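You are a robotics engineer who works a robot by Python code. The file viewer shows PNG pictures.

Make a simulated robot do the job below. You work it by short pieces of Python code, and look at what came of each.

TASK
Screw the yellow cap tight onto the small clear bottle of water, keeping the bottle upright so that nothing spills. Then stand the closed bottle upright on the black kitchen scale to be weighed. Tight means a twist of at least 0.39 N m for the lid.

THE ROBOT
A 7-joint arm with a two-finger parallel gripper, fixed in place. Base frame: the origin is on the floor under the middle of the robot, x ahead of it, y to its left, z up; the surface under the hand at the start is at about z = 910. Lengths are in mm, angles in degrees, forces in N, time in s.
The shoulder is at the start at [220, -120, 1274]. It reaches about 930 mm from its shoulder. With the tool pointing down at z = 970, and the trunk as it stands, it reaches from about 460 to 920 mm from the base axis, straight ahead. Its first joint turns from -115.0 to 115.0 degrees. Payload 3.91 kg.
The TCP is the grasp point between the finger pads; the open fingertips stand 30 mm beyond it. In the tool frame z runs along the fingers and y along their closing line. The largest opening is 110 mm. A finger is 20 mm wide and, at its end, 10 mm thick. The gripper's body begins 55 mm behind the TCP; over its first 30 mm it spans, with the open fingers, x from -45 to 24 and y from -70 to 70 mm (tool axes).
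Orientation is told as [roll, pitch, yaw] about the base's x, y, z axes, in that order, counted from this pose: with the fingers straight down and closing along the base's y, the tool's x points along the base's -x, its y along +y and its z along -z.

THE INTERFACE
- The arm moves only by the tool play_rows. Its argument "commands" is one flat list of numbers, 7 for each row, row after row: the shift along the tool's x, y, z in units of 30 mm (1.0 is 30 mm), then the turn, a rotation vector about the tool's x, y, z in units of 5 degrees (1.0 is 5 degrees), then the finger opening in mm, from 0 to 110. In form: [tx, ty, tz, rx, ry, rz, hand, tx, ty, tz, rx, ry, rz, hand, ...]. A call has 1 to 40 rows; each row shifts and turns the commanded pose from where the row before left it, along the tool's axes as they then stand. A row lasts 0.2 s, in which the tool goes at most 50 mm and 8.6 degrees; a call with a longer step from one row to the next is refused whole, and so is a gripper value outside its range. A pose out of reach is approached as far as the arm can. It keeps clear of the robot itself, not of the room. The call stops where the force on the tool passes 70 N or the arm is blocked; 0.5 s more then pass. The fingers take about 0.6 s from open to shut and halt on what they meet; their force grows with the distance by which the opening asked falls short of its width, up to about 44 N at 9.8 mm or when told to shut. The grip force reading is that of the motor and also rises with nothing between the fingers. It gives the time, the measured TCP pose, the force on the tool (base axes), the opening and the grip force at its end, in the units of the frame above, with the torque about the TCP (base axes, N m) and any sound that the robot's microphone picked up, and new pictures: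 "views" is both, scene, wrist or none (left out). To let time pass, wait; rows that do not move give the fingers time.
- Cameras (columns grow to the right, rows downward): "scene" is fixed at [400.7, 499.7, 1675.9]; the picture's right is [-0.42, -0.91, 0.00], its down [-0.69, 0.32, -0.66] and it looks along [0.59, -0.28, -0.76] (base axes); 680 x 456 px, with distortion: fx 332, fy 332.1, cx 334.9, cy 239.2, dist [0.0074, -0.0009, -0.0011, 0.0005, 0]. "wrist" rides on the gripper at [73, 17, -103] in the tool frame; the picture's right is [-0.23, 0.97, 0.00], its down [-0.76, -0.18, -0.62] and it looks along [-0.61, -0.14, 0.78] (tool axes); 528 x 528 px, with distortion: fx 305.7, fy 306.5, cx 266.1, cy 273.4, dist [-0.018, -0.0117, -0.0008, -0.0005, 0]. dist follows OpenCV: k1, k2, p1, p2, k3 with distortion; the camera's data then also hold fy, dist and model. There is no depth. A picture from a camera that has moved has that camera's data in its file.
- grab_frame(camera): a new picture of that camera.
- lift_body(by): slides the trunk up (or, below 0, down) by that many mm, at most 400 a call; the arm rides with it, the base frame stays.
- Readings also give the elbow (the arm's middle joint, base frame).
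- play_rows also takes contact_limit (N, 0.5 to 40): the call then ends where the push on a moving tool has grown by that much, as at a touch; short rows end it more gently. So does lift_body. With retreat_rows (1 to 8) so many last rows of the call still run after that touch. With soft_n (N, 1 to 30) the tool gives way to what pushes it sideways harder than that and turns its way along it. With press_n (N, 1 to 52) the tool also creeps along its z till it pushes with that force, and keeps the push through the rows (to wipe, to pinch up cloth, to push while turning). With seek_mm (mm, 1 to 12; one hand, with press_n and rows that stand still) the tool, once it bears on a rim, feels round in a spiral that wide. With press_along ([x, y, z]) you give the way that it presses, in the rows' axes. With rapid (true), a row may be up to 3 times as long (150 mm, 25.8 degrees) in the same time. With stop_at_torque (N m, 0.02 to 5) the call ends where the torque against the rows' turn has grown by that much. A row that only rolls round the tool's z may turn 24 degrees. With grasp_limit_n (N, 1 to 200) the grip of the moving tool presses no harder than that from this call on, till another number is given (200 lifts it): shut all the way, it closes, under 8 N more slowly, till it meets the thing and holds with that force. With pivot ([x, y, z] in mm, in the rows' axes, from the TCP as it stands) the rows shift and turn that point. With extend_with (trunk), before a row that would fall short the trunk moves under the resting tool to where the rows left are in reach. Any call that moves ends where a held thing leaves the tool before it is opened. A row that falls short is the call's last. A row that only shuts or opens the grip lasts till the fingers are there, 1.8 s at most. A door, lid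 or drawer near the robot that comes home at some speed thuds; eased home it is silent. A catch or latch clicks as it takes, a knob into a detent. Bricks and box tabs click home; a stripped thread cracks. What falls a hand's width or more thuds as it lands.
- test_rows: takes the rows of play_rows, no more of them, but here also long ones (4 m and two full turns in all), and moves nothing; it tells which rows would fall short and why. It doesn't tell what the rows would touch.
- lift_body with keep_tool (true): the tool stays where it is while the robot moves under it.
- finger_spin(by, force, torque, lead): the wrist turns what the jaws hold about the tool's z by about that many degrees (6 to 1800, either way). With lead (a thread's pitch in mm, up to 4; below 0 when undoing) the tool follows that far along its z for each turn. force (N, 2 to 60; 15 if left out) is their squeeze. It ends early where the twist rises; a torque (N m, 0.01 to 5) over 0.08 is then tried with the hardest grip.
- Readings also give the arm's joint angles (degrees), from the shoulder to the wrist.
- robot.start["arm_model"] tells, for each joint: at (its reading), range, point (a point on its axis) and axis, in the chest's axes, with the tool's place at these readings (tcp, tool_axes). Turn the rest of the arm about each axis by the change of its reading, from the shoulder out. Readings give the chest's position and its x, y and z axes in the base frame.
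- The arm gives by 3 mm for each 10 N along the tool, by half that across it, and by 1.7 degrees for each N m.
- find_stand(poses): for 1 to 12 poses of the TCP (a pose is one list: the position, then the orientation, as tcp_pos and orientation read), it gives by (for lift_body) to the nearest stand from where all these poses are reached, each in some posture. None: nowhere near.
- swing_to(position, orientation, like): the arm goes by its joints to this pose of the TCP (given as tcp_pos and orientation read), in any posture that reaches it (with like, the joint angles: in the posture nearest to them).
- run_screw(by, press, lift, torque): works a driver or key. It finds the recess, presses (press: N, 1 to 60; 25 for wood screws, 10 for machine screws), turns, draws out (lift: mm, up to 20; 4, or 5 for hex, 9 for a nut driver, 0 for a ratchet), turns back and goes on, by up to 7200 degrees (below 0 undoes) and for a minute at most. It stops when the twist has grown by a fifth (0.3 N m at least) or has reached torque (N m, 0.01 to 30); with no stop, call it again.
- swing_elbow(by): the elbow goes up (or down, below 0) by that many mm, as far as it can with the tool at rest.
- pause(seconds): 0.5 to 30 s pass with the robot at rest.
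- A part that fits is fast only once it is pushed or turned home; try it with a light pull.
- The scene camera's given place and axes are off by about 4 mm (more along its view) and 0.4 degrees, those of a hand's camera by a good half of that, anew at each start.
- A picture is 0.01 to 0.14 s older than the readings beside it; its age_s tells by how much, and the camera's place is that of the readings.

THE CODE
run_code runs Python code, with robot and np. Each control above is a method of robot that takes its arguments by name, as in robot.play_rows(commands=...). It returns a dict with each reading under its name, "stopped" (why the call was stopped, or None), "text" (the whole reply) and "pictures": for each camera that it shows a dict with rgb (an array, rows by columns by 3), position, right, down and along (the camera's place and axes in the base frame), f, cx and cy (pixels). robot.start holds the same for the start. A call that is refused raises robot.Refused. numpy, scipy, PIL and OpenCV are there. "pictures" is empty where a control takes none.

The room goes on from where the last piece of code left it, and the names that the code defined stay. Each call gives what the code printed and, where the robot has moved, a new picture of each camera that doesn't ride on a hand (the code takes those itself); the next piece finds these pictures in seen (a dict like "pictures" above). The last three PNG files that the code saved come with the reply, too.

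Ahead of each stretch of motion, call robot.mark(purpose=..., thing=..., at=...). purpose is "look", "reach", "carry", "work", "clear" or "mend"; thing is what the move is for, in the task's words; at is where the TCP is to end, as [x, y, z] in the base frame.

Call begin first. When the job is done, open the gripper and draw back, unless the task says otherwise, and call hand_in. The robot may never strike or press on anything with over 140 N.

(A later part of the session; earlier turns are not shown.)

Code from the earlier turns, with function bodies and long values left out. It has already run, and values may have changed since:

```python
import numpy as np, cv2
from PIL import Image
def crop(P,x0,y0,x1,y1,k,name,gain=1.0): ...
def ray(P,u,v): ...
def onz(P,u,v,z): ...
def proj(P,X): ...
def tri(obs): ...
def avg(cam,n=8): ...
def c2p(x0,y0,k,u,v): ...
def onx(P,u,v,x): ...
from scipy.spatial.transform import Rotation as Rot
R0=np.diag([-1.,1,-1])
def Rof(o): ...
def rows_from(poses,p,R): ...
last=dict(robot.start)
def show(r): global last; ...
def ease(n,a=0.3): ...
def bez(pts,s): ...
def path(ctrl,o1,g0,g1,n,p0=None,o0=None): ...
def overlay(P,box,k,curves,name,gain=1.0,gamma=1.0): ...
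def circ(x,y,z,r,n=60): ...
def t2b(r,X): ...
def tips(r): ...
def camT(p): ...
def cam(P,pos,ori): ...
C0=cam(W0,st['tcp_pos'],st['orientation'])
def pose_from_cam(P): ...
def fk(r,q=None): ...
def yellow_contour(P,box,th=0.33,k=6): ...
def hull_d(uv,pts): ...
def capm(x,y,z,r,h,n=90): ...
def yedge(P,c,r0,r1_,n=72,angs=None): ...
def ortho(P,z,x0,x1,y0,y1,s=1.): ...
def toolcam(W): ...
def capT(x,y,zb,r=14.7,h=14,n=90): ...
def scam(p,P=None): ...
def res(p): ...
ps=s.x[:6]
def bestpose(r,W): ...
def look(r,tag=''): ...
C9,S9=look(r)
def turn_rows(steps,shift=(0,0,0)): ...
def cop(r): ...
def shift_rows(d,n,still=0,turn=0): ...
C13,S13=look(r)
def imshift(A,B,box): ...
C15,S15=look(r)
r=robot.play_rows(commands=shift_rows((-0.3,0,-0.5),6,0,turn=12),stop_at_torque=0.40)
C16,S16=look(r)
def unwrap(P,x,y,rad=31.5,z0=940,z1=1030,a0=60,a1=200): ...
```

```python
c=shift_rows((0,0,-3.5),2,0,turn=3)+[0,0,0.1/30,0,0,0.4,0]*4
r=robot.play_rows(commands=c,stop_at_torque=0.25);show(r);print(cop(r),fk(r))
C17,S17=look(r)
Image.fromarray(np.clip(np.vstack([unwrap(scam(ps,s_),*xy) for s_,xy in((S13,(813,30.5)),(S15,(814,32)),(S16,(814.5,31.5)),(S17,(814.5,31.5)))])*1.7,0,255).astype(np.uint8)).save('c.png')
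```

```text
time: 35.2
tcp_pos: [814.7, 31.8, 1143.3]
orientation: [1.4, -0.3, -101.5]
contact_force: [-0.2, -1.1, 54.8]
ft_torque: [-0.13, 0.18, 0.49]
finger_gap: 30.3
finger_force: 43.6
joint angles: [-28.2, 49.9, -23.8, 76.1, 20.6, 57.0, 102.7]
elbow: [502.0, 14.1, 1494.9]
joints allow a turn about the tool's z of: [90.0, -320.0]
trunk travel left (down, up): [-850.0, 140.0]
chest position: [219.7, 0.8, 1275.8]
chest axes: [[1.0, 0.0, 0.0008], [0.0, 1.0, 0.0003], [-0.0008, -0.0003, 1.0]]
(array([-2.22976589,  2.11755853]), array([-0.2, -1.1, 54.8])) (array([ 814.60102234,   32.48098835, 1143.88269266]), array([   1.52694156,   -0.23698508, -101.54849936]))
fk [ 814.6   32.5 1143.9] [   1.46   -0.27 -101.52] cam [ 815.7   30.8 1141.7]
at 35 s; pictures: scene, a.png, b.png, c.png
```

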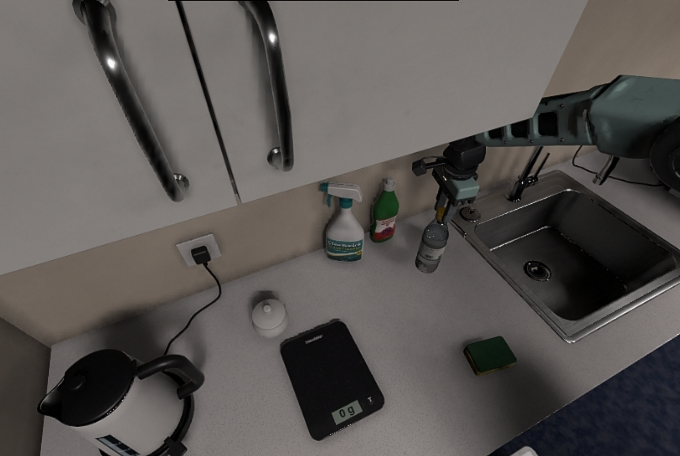

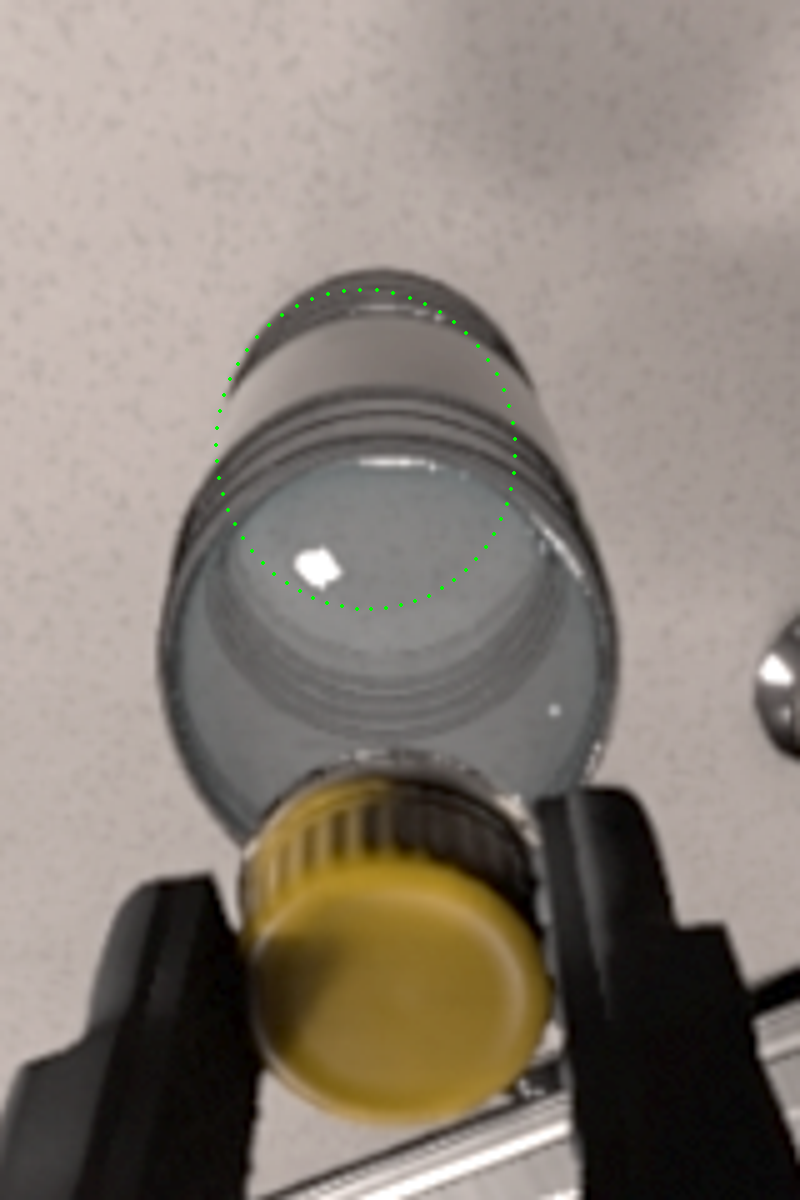

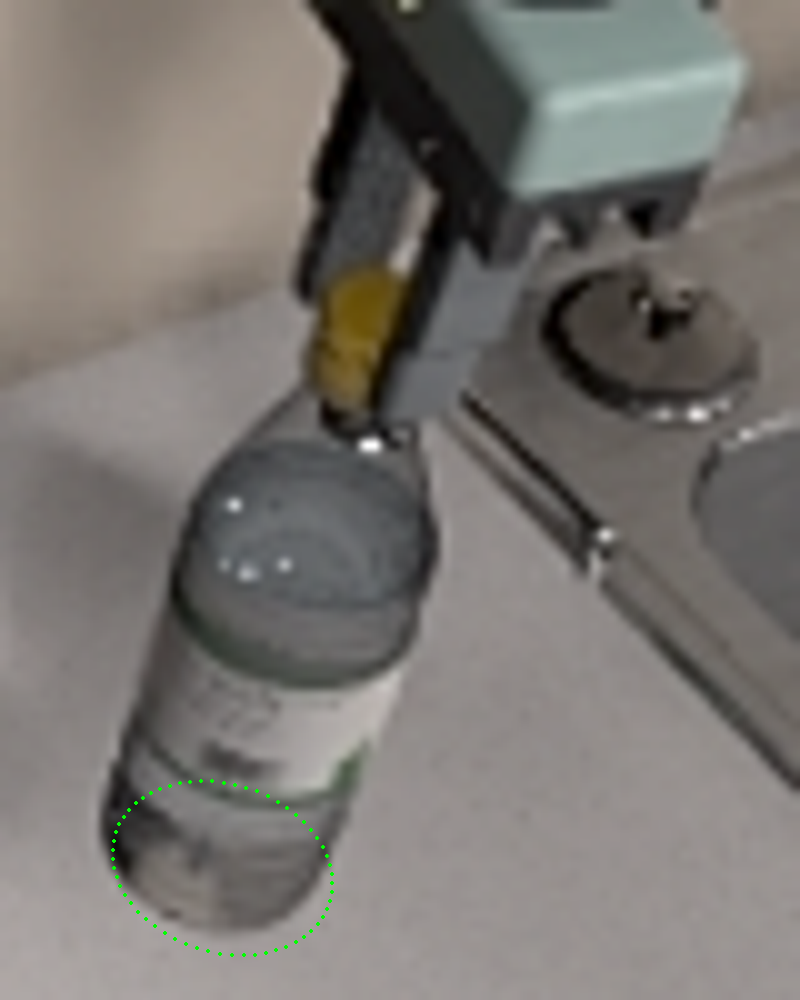

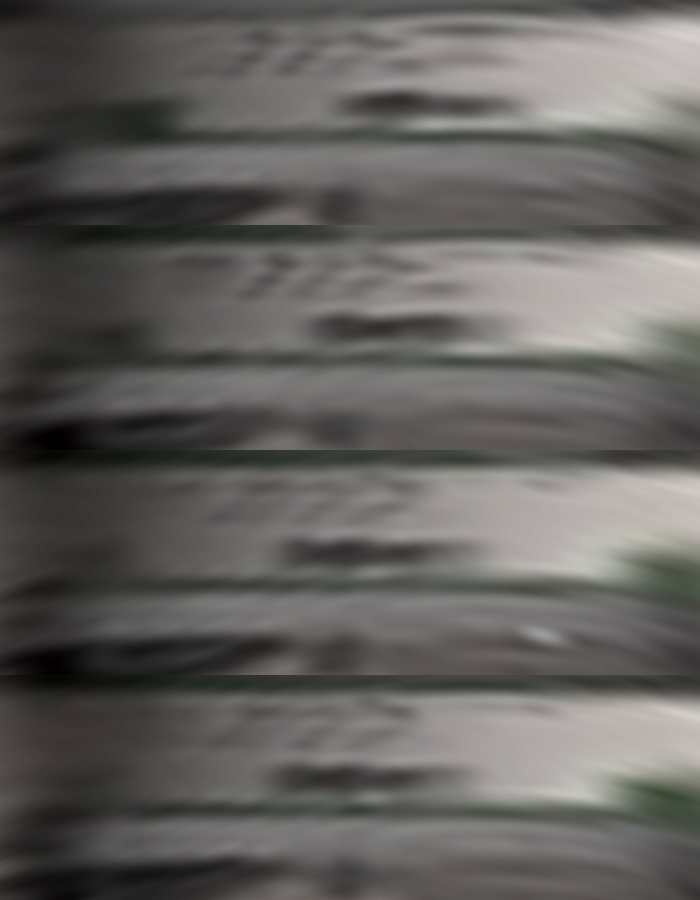

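```python
SC=scam(ps)
cor=np.array([onz(SC,*c2p(260,300,6,*p),928) for p in [(112,280),(500,112),(762,635),(325,855)]]);print(cor.round(1),cor.mean(0))
print('T',tri([(SC,370.2-.5,399.5-.3),(C0,483.5+1.7,53-.5)]))
o_up=np.array([1.42,-0.29,-101.5]);bT=Rof(o_up).T@[0,0,-1.];print(bT)
def ori_at(yaw): return Rot.from_matrix(Rot.from_euler('z',yaw-o_up[2],degrees=True).as_matrix()@Rof(o_up)@R0).as_euler('xyz',degrees=True)
ctrl=[(814,31.5,1146),(814,31,1185),(700,10,1165),(590,0,1170),(590,40,1174),(625,250,1174),(646,405,1174)]
u=np.linspace(0,1,600);Cc=np.array([bez(ctrl,x) for x in u]);L=np.r_[0,np.cumsum(np.linalg.norm(np.diff(Cc,axis=0),axis=1))]
sh=np.array([220,-120,1275.])
def elbow(w,sw):
    d=w-sh;D=np.linalg.norm(d);d/=D;a=(D*D+384**2-340.6**2)/(2*D);h=np.sqrt(384**2-a*a);up=np.array([0,0,1.])-d*d[2];up/=np.linalg.norm(up);lf=np.cross(up,d)
    return sh+a*d+h*(np.cos(np.radians(sw))*up+np.sin(np.radians(sw))*lf)
print(elbow(np.array([815,27,1348.]),17))
for s in np.linspace(0,1,15):
    p=bez(ctrl,np.interp(s*L[-1],L,u));w=p+[0,-5,205];e=elbow(w,18);seg=w+np.linspace(0,1,60)[:,None]*(e-w)
    ds=[np.linalg.norm(np.maximum(np.array(c)-seg,0),axis=1).min() for c in((640,126,1469),(666,85,1446),(680,63,1434))]
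    print(p.round(),np.round(ds),'sponge',round(min(np.linalg.norm(p[:2]-q) for q in np.linspace((565,97),(551,8),10))-32))
```

```text
[[752.7 492.5 928. ]
 [753.9 323.2 928. ]
 [534.8 327.2 928. ]
 [537.4 491.  928. ]] [644.72037389 408.47990758 928.        ]
T (array([558.84485603, 353.66092225, 929.59004326]), [np.float64(0.90044203895536), np.float64(0.9004420389553518)])
[ 0.00506143 -0.02478082  0.9996801 ]
[ 507.99397748    8.16783421 1494.29084616]
[ 814.   32. 1146.] [114.  70.  47.] sponge 224
[ 784.   26. 1166.] [112.  69.  46.] sponge 195
[ 745.   22. 1170.] [113.  71.  49.] sponge 157
[ 705.   22. 1171.] [115.  76.  57.] sponge 118
[ 667.   31. 1171.] [116.  81.  66.] sponge 79
[ 636.   55. 1171.] [108.  81.  74.] sponge 45
[ 621.   91. 1172.] [95. 82. 82.] sponge 24
[ 616.  130. 1173.] [87. 84. 85.] sponge 29
[ 617.  170. 1173.] [86. 84. 84.] sponge 57
[ 620.  209. 1174.] [85. 82. 82.] sponge 93
[ 624.  248. 1174.] [84. 79. 78.] sponge 131
[ 629.  288. 1174.] [83. 76. 75.] sponge 169
[ 635.  327. 1174.] [82. 74. 71.] sponge 208
[ 641.  366. 1174.] [83. 72. 68.] sponge 247
[ 646.  405. 1174.] [85. 70. 65.] sponge 286
at 35 s; pictures: none, as the robot has not moved
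```

```python
robot.mark(purpose='carry',thing='small clear bottle of water',at=[640,406,1161])
c=path([[814.6,31.6,1151]],o_up,0,0,6,p0=[811.8,30.9,1114.1],o0=[-0.12,-0.2,-102.45])
r=robot.play_rows(commands=c);show(r);print(fk(r))
cv=[(circ(*last['tcp_pos'][:2],last['tcp_pos'][2]-233.5,31),'lime')]*3
C18,S18=look(r)
```

```text
max step 7.888755887665817 0.38689994208060846
time: 36.7
tcp_pos: [813.4, 31.4, 1150.4]
orientation: [1.8, -0.3, -101.3]
contact_force: [-0.4, 0.2, -4.8]
ft_torque: [-0.02, 0.0, 0.01]
finger_gap: 30.3
finger_force: 42.6
joint angles: [-28.8, 48.5, -24.1, 77.2, 20.1, 56.9, 102.7]
elbow: [497.9, 15.7, 1502.2]
joints allow a turn about the tool's z of: [90.0, -320.0]
trunk travel left (down, up): [-850.0, 140.0]
chest position: [221.6, -0.8, 1274.1]
chest axes: [[1.0, 0.0, -0.0013], [0.0, 1.0, 0.0002], [0.0013, -0.0002, 1.0]]
(array([ 812.37512183,   31.40149683, 1150.42746279]), array([   1.85977656,   -0.35840186, -101.2219006 ]))
fk [ 812.4   31.4 1150.4] [   1.83   -0.33 -101.26] cam [ 814.8   31.8 1149.4]
at 37 s; pictures: scene, a.png, b.png
```

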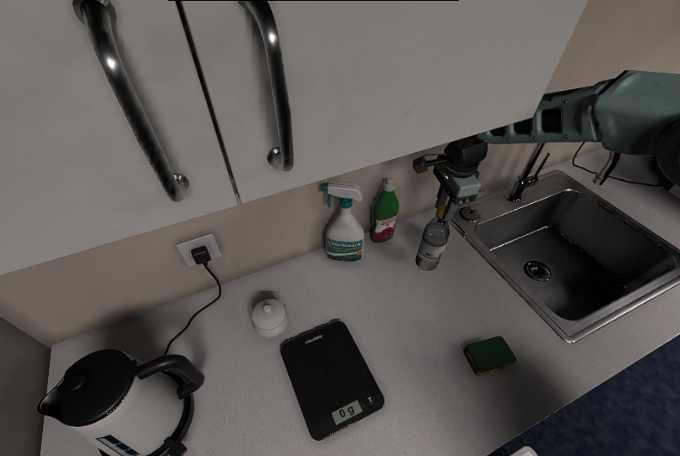

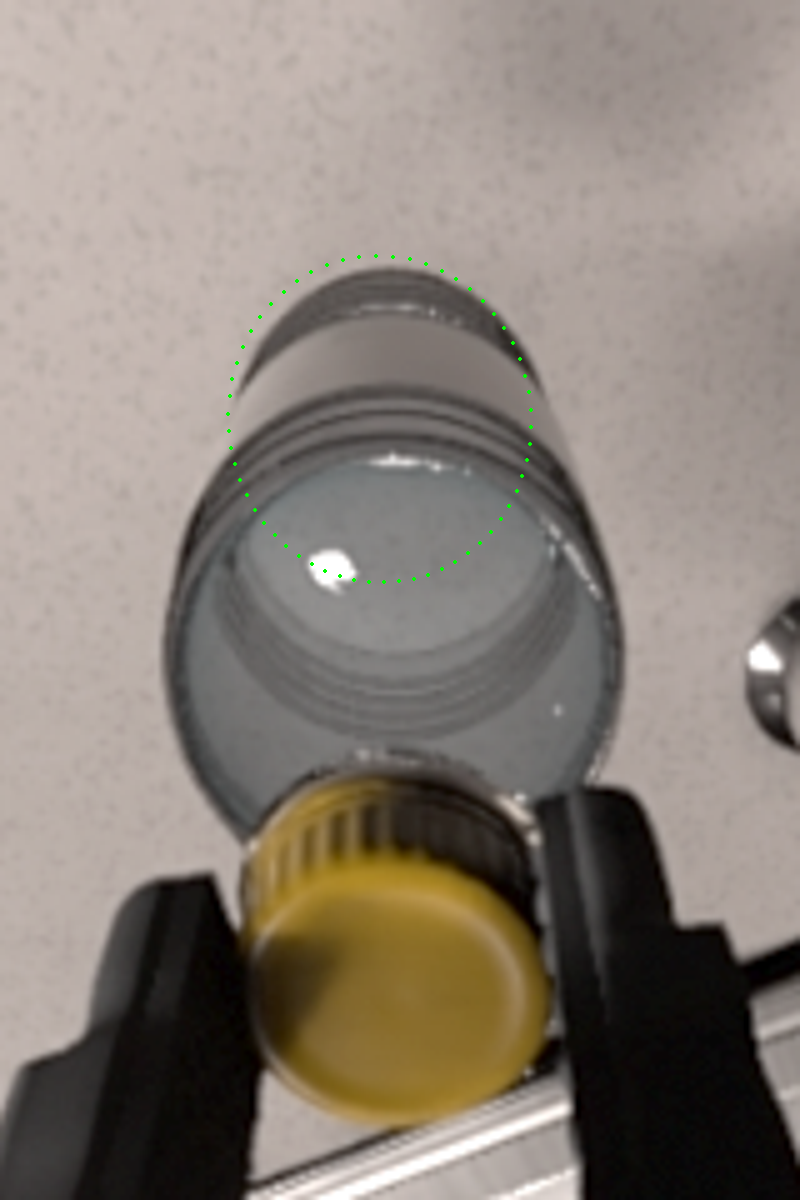

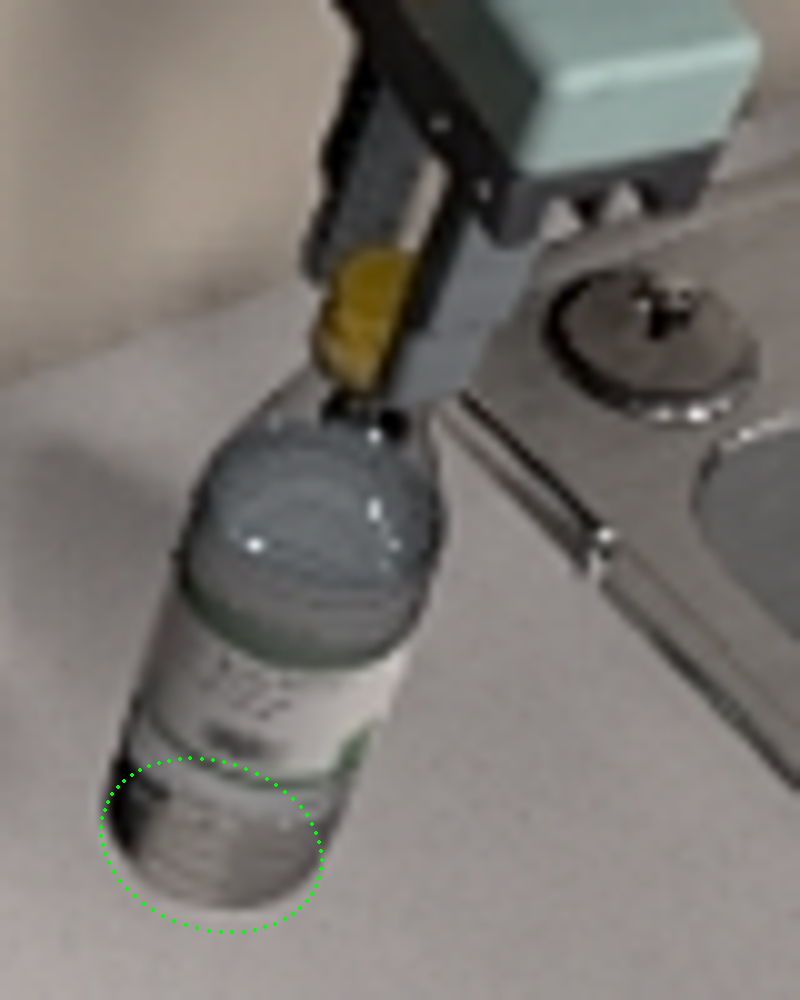

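```python
bT=np.array([0.004,-0.0145,1]);bT/=np.linalg.norm(bT)
Rt=Rot.from_rotvec(np.cross(bT,[0,0,1.])).as_matrix()
def ori_at(yaw): return Rot.from_matrix(Rof([0,0,yaw])@Rt@R0).as_euler('xyz',degrees=True)
print(Rof(ori_at(-20))@bT,ori_at(-20))
c=path([(800,27,1175),(700,5,1165),(590,0,1170),(590,40,1174),(622,250,1175),(640,406,1173)],ori_at(-20),0,0,20)
t=robot.test_rows(commands=c)['text'];print(t)
if t.startswith('every'):
    r=robot.play_rows(commands=c);show(r);print(fk(r))
    W19=avg('wrist');S19=avg('scene');C19=cam(W19,r['tcp_pos'],r['orientation'])
    cv=[(circ(*last['tcp_pos'][:2],last['tcp_pos'][2]-233.5,31),'lime'),(circ(*last['tcp_pos'][:2],928,31),'red')]
    overlay(C19,(0,0,528,400),2,cv,'a.png',1.2,0.7)
    overlay(scam(ps,S19),(250,150,450,450),4,cv,'b.png',1.4,0.8)
```

```text
[-3.28665529e-07 -4.62098700e-07 -1.00000000e+00] [  0.83069927  -0.22914917 -20.00166118]
max step 35.29462975595204 5.198394165179865
every row is in reach
time: 41.3
tcp_pos: [640.0, 407.5, 1172.6]
orientation: [0.9, 0.1, -20.3]
contact_force: [0.2, 0.0, -3.8]
ft_torque: [0.0, 0.02, 0.04]
finger_gap: 30.3
finger_force: 42.6
joint angles: [-52.8, 55.9, -3.2, 53.7, 3.1, 69.4, 70.3]
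elbow: [426.8, 145.6, 1455.6]
joints allow a turn about the tool's z of: [120.0, -260.0]
trunk travel left (down, up): [-850.0, 140.0]
chest position: [222.5, 0.3, 1273.7]
chest axes: [[1.0, 0.0, -0.0011], [0.0, 1.0, -0.0004], [0.0011, 0.0004, 1.0]]
(array([ 640.32937753,  407.05384117, 1173.67369554]), array([  1.04084452,  -0.09231071, -20.33821708]))
at 41 s; pictures: scene, a.png, b.png
```

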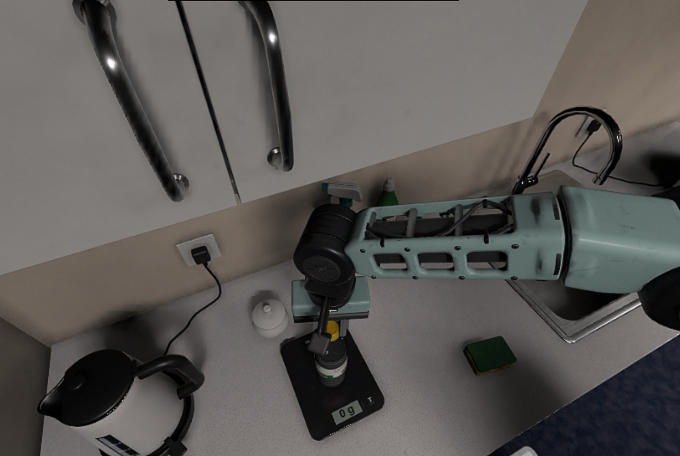

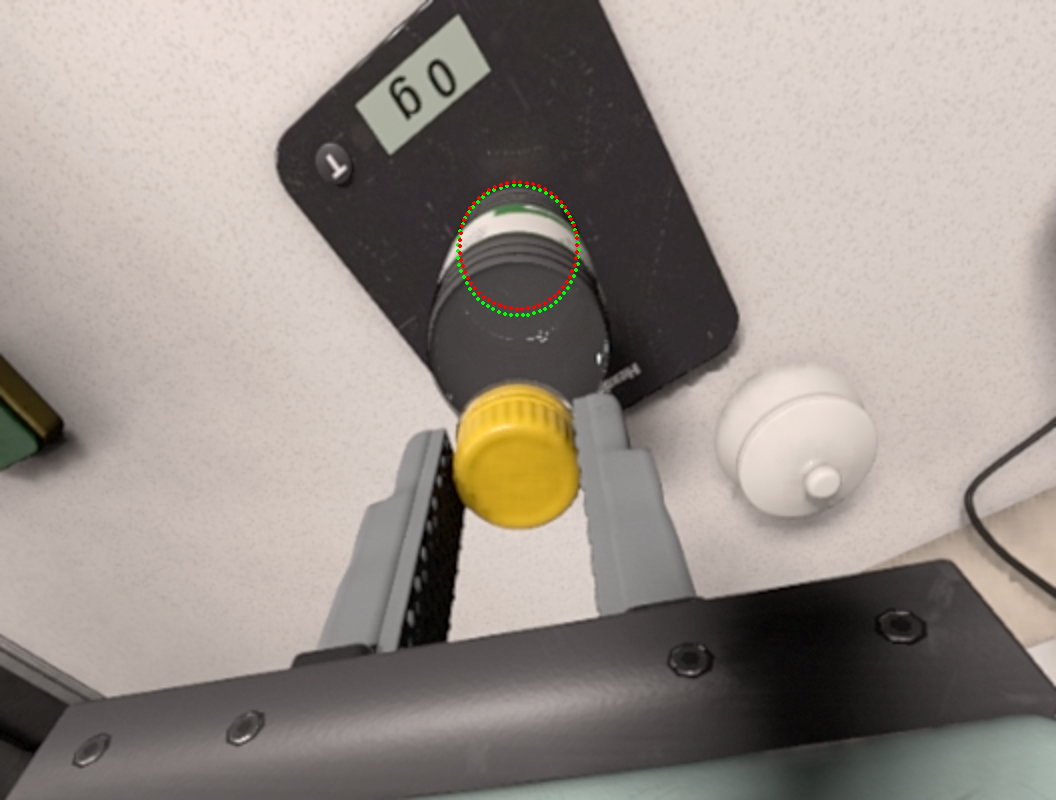

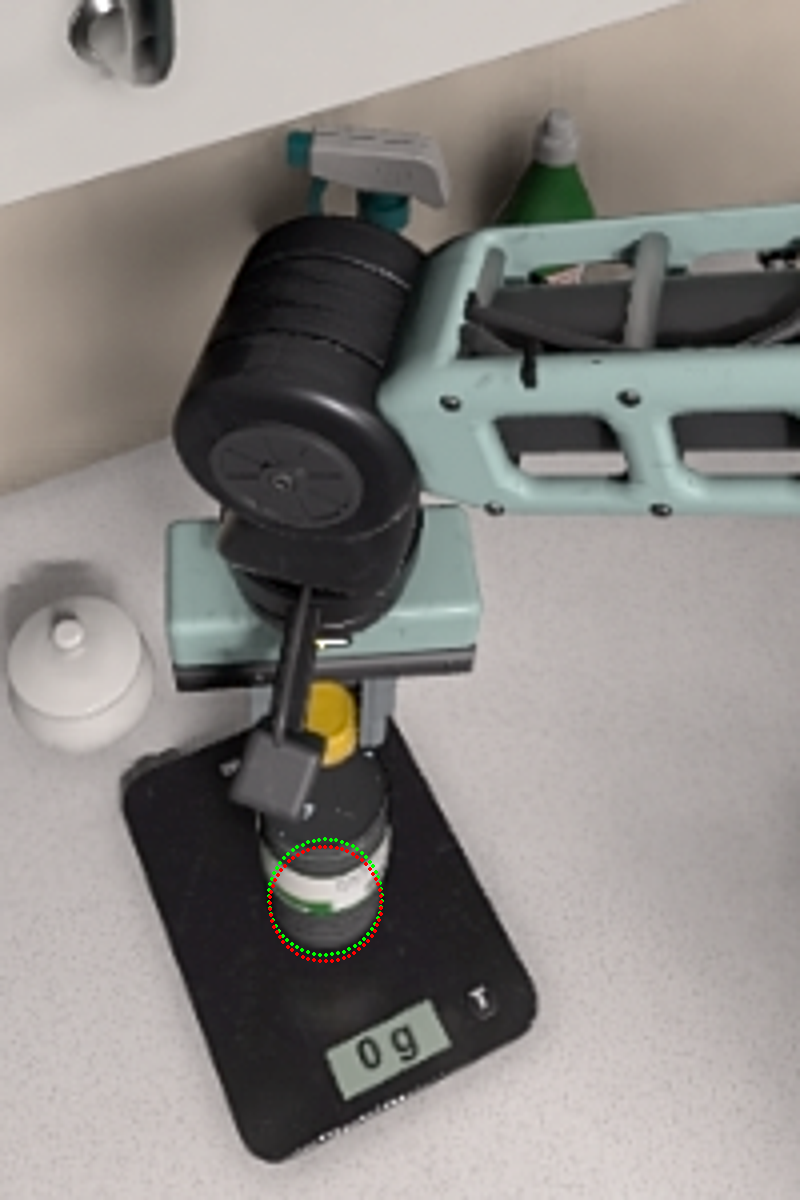

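```python
poses=[([640,407.5,z],ori_at(-20.3),0) for z in (1169,1166,1164,1162.5,1161,1159.5,1158,1156.5,1155)]
r=robot.play_rows(commands=rows_from(poses,last['tcp_pos'],Rof([0.97,0,-20.3])),contact_limit=4.5);show(r);print(fk(r))
W20=avg('wrist');overlay(W20,(0,0,528,400),2,[],'a.png',1.2,0.7)
```

```text
time: 43.5
tcp_pos: [641.1, 405.8, 1159.9]
orientation: [0.9, -0.4, -19.7]
contact_force: [-0.2, 0.1, -2.7]
ft_torque: [-0.01, -0.01, 0.01]
finger_gap: 30.3
finger_force: 42.8
joint angles: [-52.9, 56.7, -3.3, 54.3, 2.7, 68.0, 69.9]
elbow: [427.3, 150.0, 1452.5]
joints allow a turn about the tool's z of: [120.0, -260.0]
trunk travel left (down, up): [-850.0, 140.0]
chest position: [222.4, 0.2, 1273.6]
chest axes: [[1.0, 0.0, -0.001], [0.0, 1.0, -0.0003], [0.001, 0.0003, 1.0]]
stopped in row 9: the force on the tool changed by as much as was asked; the commanded pose now lies on the row's line, as far along as the tool got
(array([ 641.53616791,  406.55132132, 1160.88184319]), array([  0.87835849,  -0.58218325, -19.78277807]))
at 43 s; pictures: scene, a.png
```

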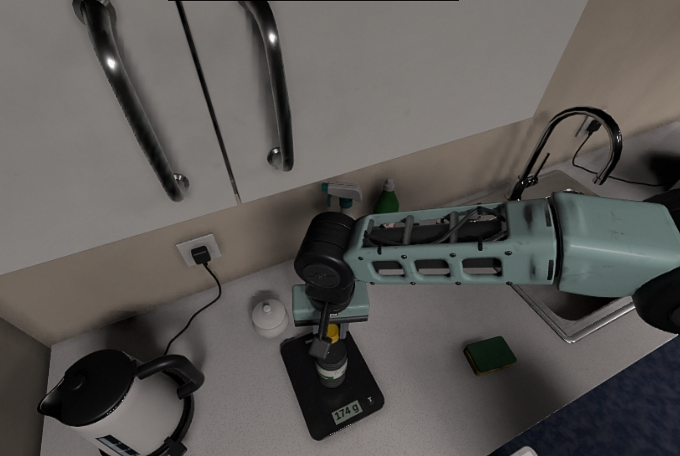

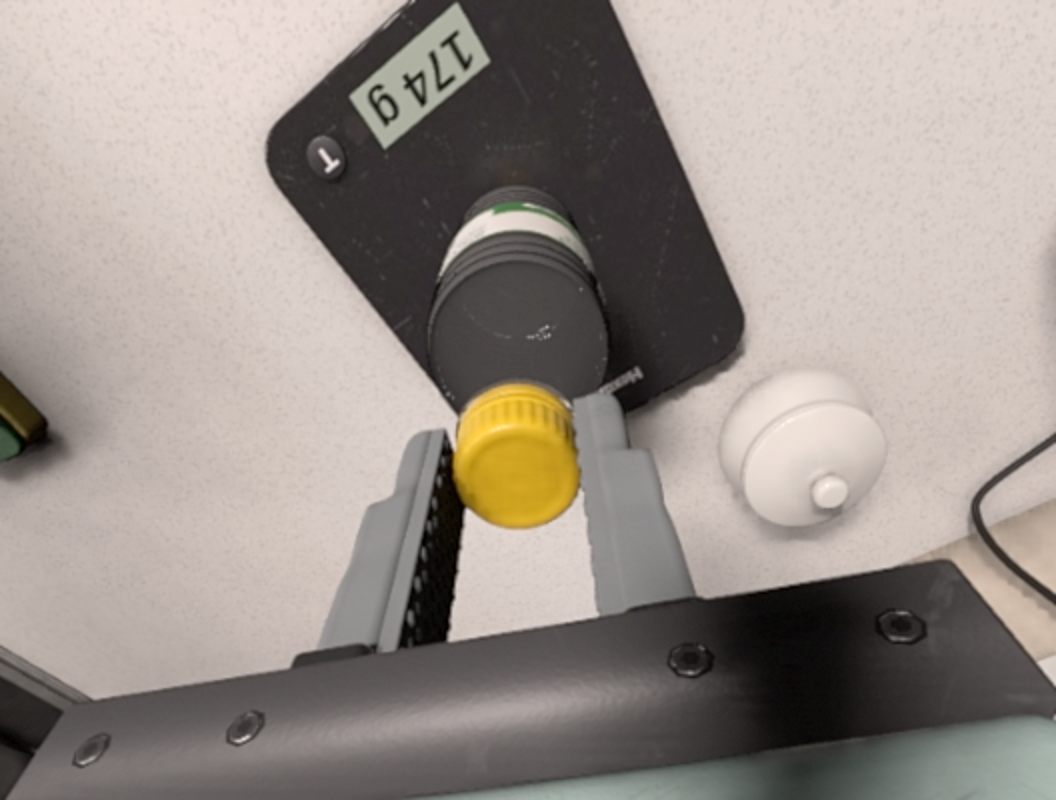

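```python
robot.mark(purpose='clear',thing='small clear bottle of water',at=[520,290,1250])
r=robot.play_rows(commands=[0,0,1.2/30,0,0,0,0, 0,0,0,0,0,0,80]);show(r)
if r['finger_gap']>70:
    c=path([(590,412,1185),(540,370,1230),(520,290,1250)],[0,0,-20],80,80,8)
    r=robot.play_rows(commands=c);show(r)
W21=avg('wrist');S21=avg('scene')
overlay(W21,(0,0,528,400),2,[],'a.png',1.2,0.7)
overlay(scam(ps,S21),(265,300,405,450),7,[(circ(641,407,927,31),'lime'),(circ(641,406,1144,15,24),'red')],'b.png',1.4,0.7)
```

```text
time: 44.9
tcp_pos: [640.5, 406.2, 1159.4]
orientation: [0.8, -0.4, -19.7]
contact_force: [0.0, -0.3, -0.3]
ft_torque: [-0.02, 0.0, -0.01]
finger_gap: 80.1
finger_force: 0.0
joint angles: [-52.9, 56.8, -3.3, 54.4, 2.7, 67.9, 69.9]
elbow: [427.3, 150.0, 1452.5]
joints allow a turn about the tool's z of: [120.0, -260.0]
trunk travel left (down, up): [-850.0, 140.0]
chest position: [222.3, 0.2, 1273.7]
chest axes: [[1.0, 0.0, -0.001], [0.0, 1.0, -0.0003], [0.001, 0.0003, 1.0]]
max step 32.717078993159554 0.15096885251106745
time: 47.1
tcp_pos: [517.9, 291.0, 1248.3]
orientation: [0.1, -0.5, -20.2]
contact_force: [0.4, -0.4, 0.9]
ft_torque: [-0.05, -0.01, -0.01]
finger_gap: 80.1
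finger_force: 0.1
joint angles: [-57.3, 25.6, -4.2, 96.5, 1.6, 57.8, 72.9]
elbow: [330.8, 45.3, 1600.9]
joints allow a turn about the tool's z of: [120.0, -300.0]
trunk travel left (down, up): [-850.0, 140.0]
chest position: [222.1, -0.1, 1273.8]
chest axes: [[1.0, 0.0, -0.0008], [0.0, 1.0, -0.0001], [0.0008, 0.0001, 1.0]]
at 47 s; pictures: scene, a.png, b.png
```

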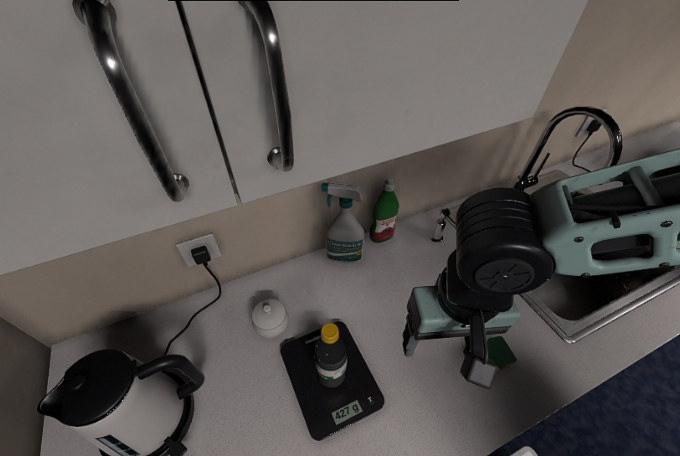

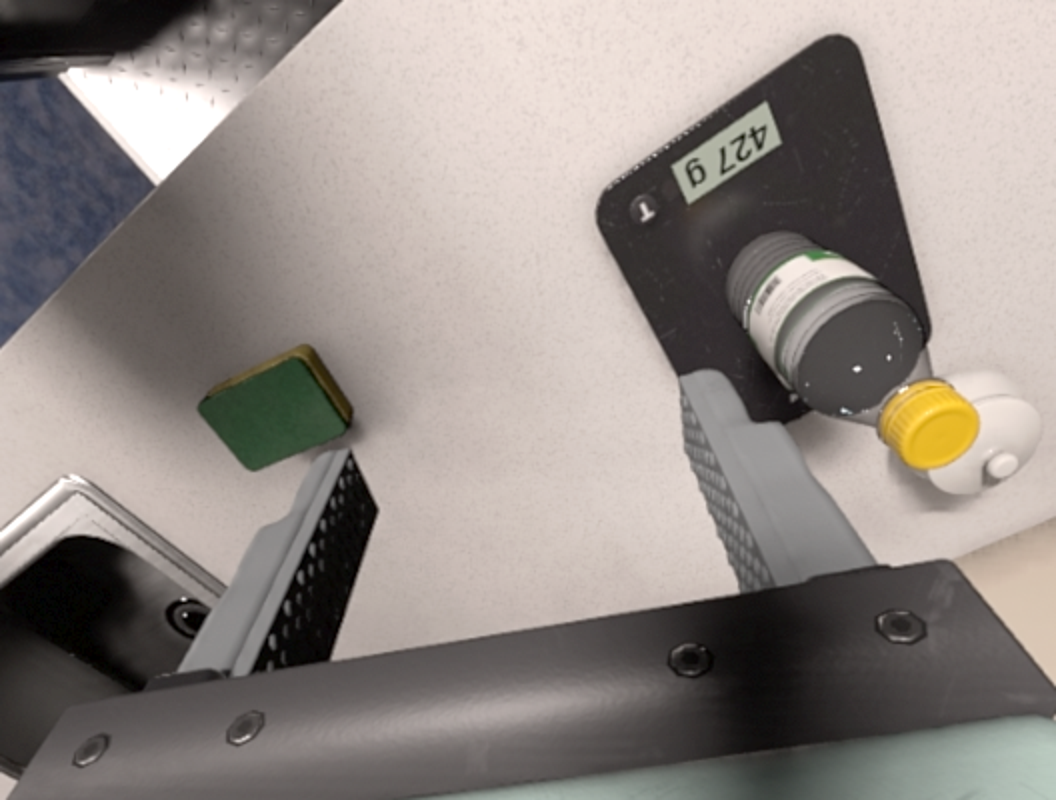

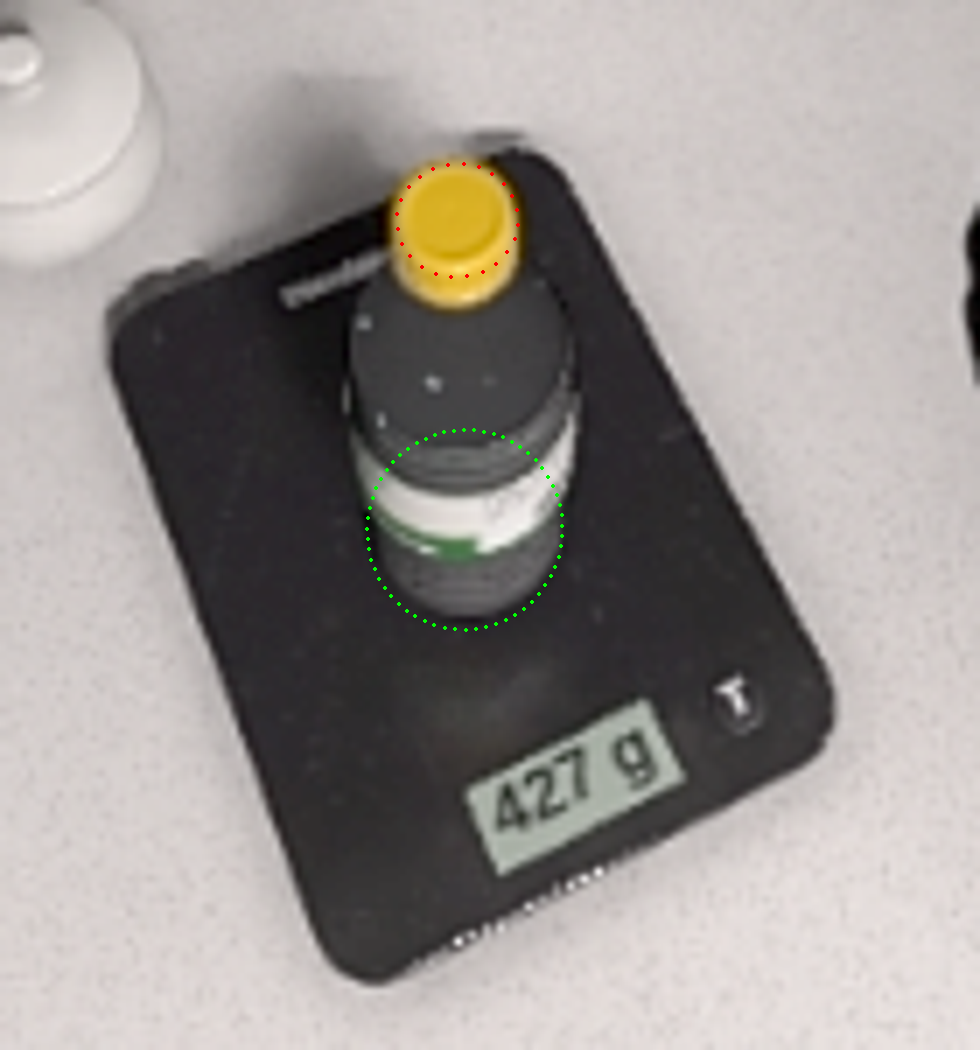

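Request:
hand_in()

```text
Handed in.
```

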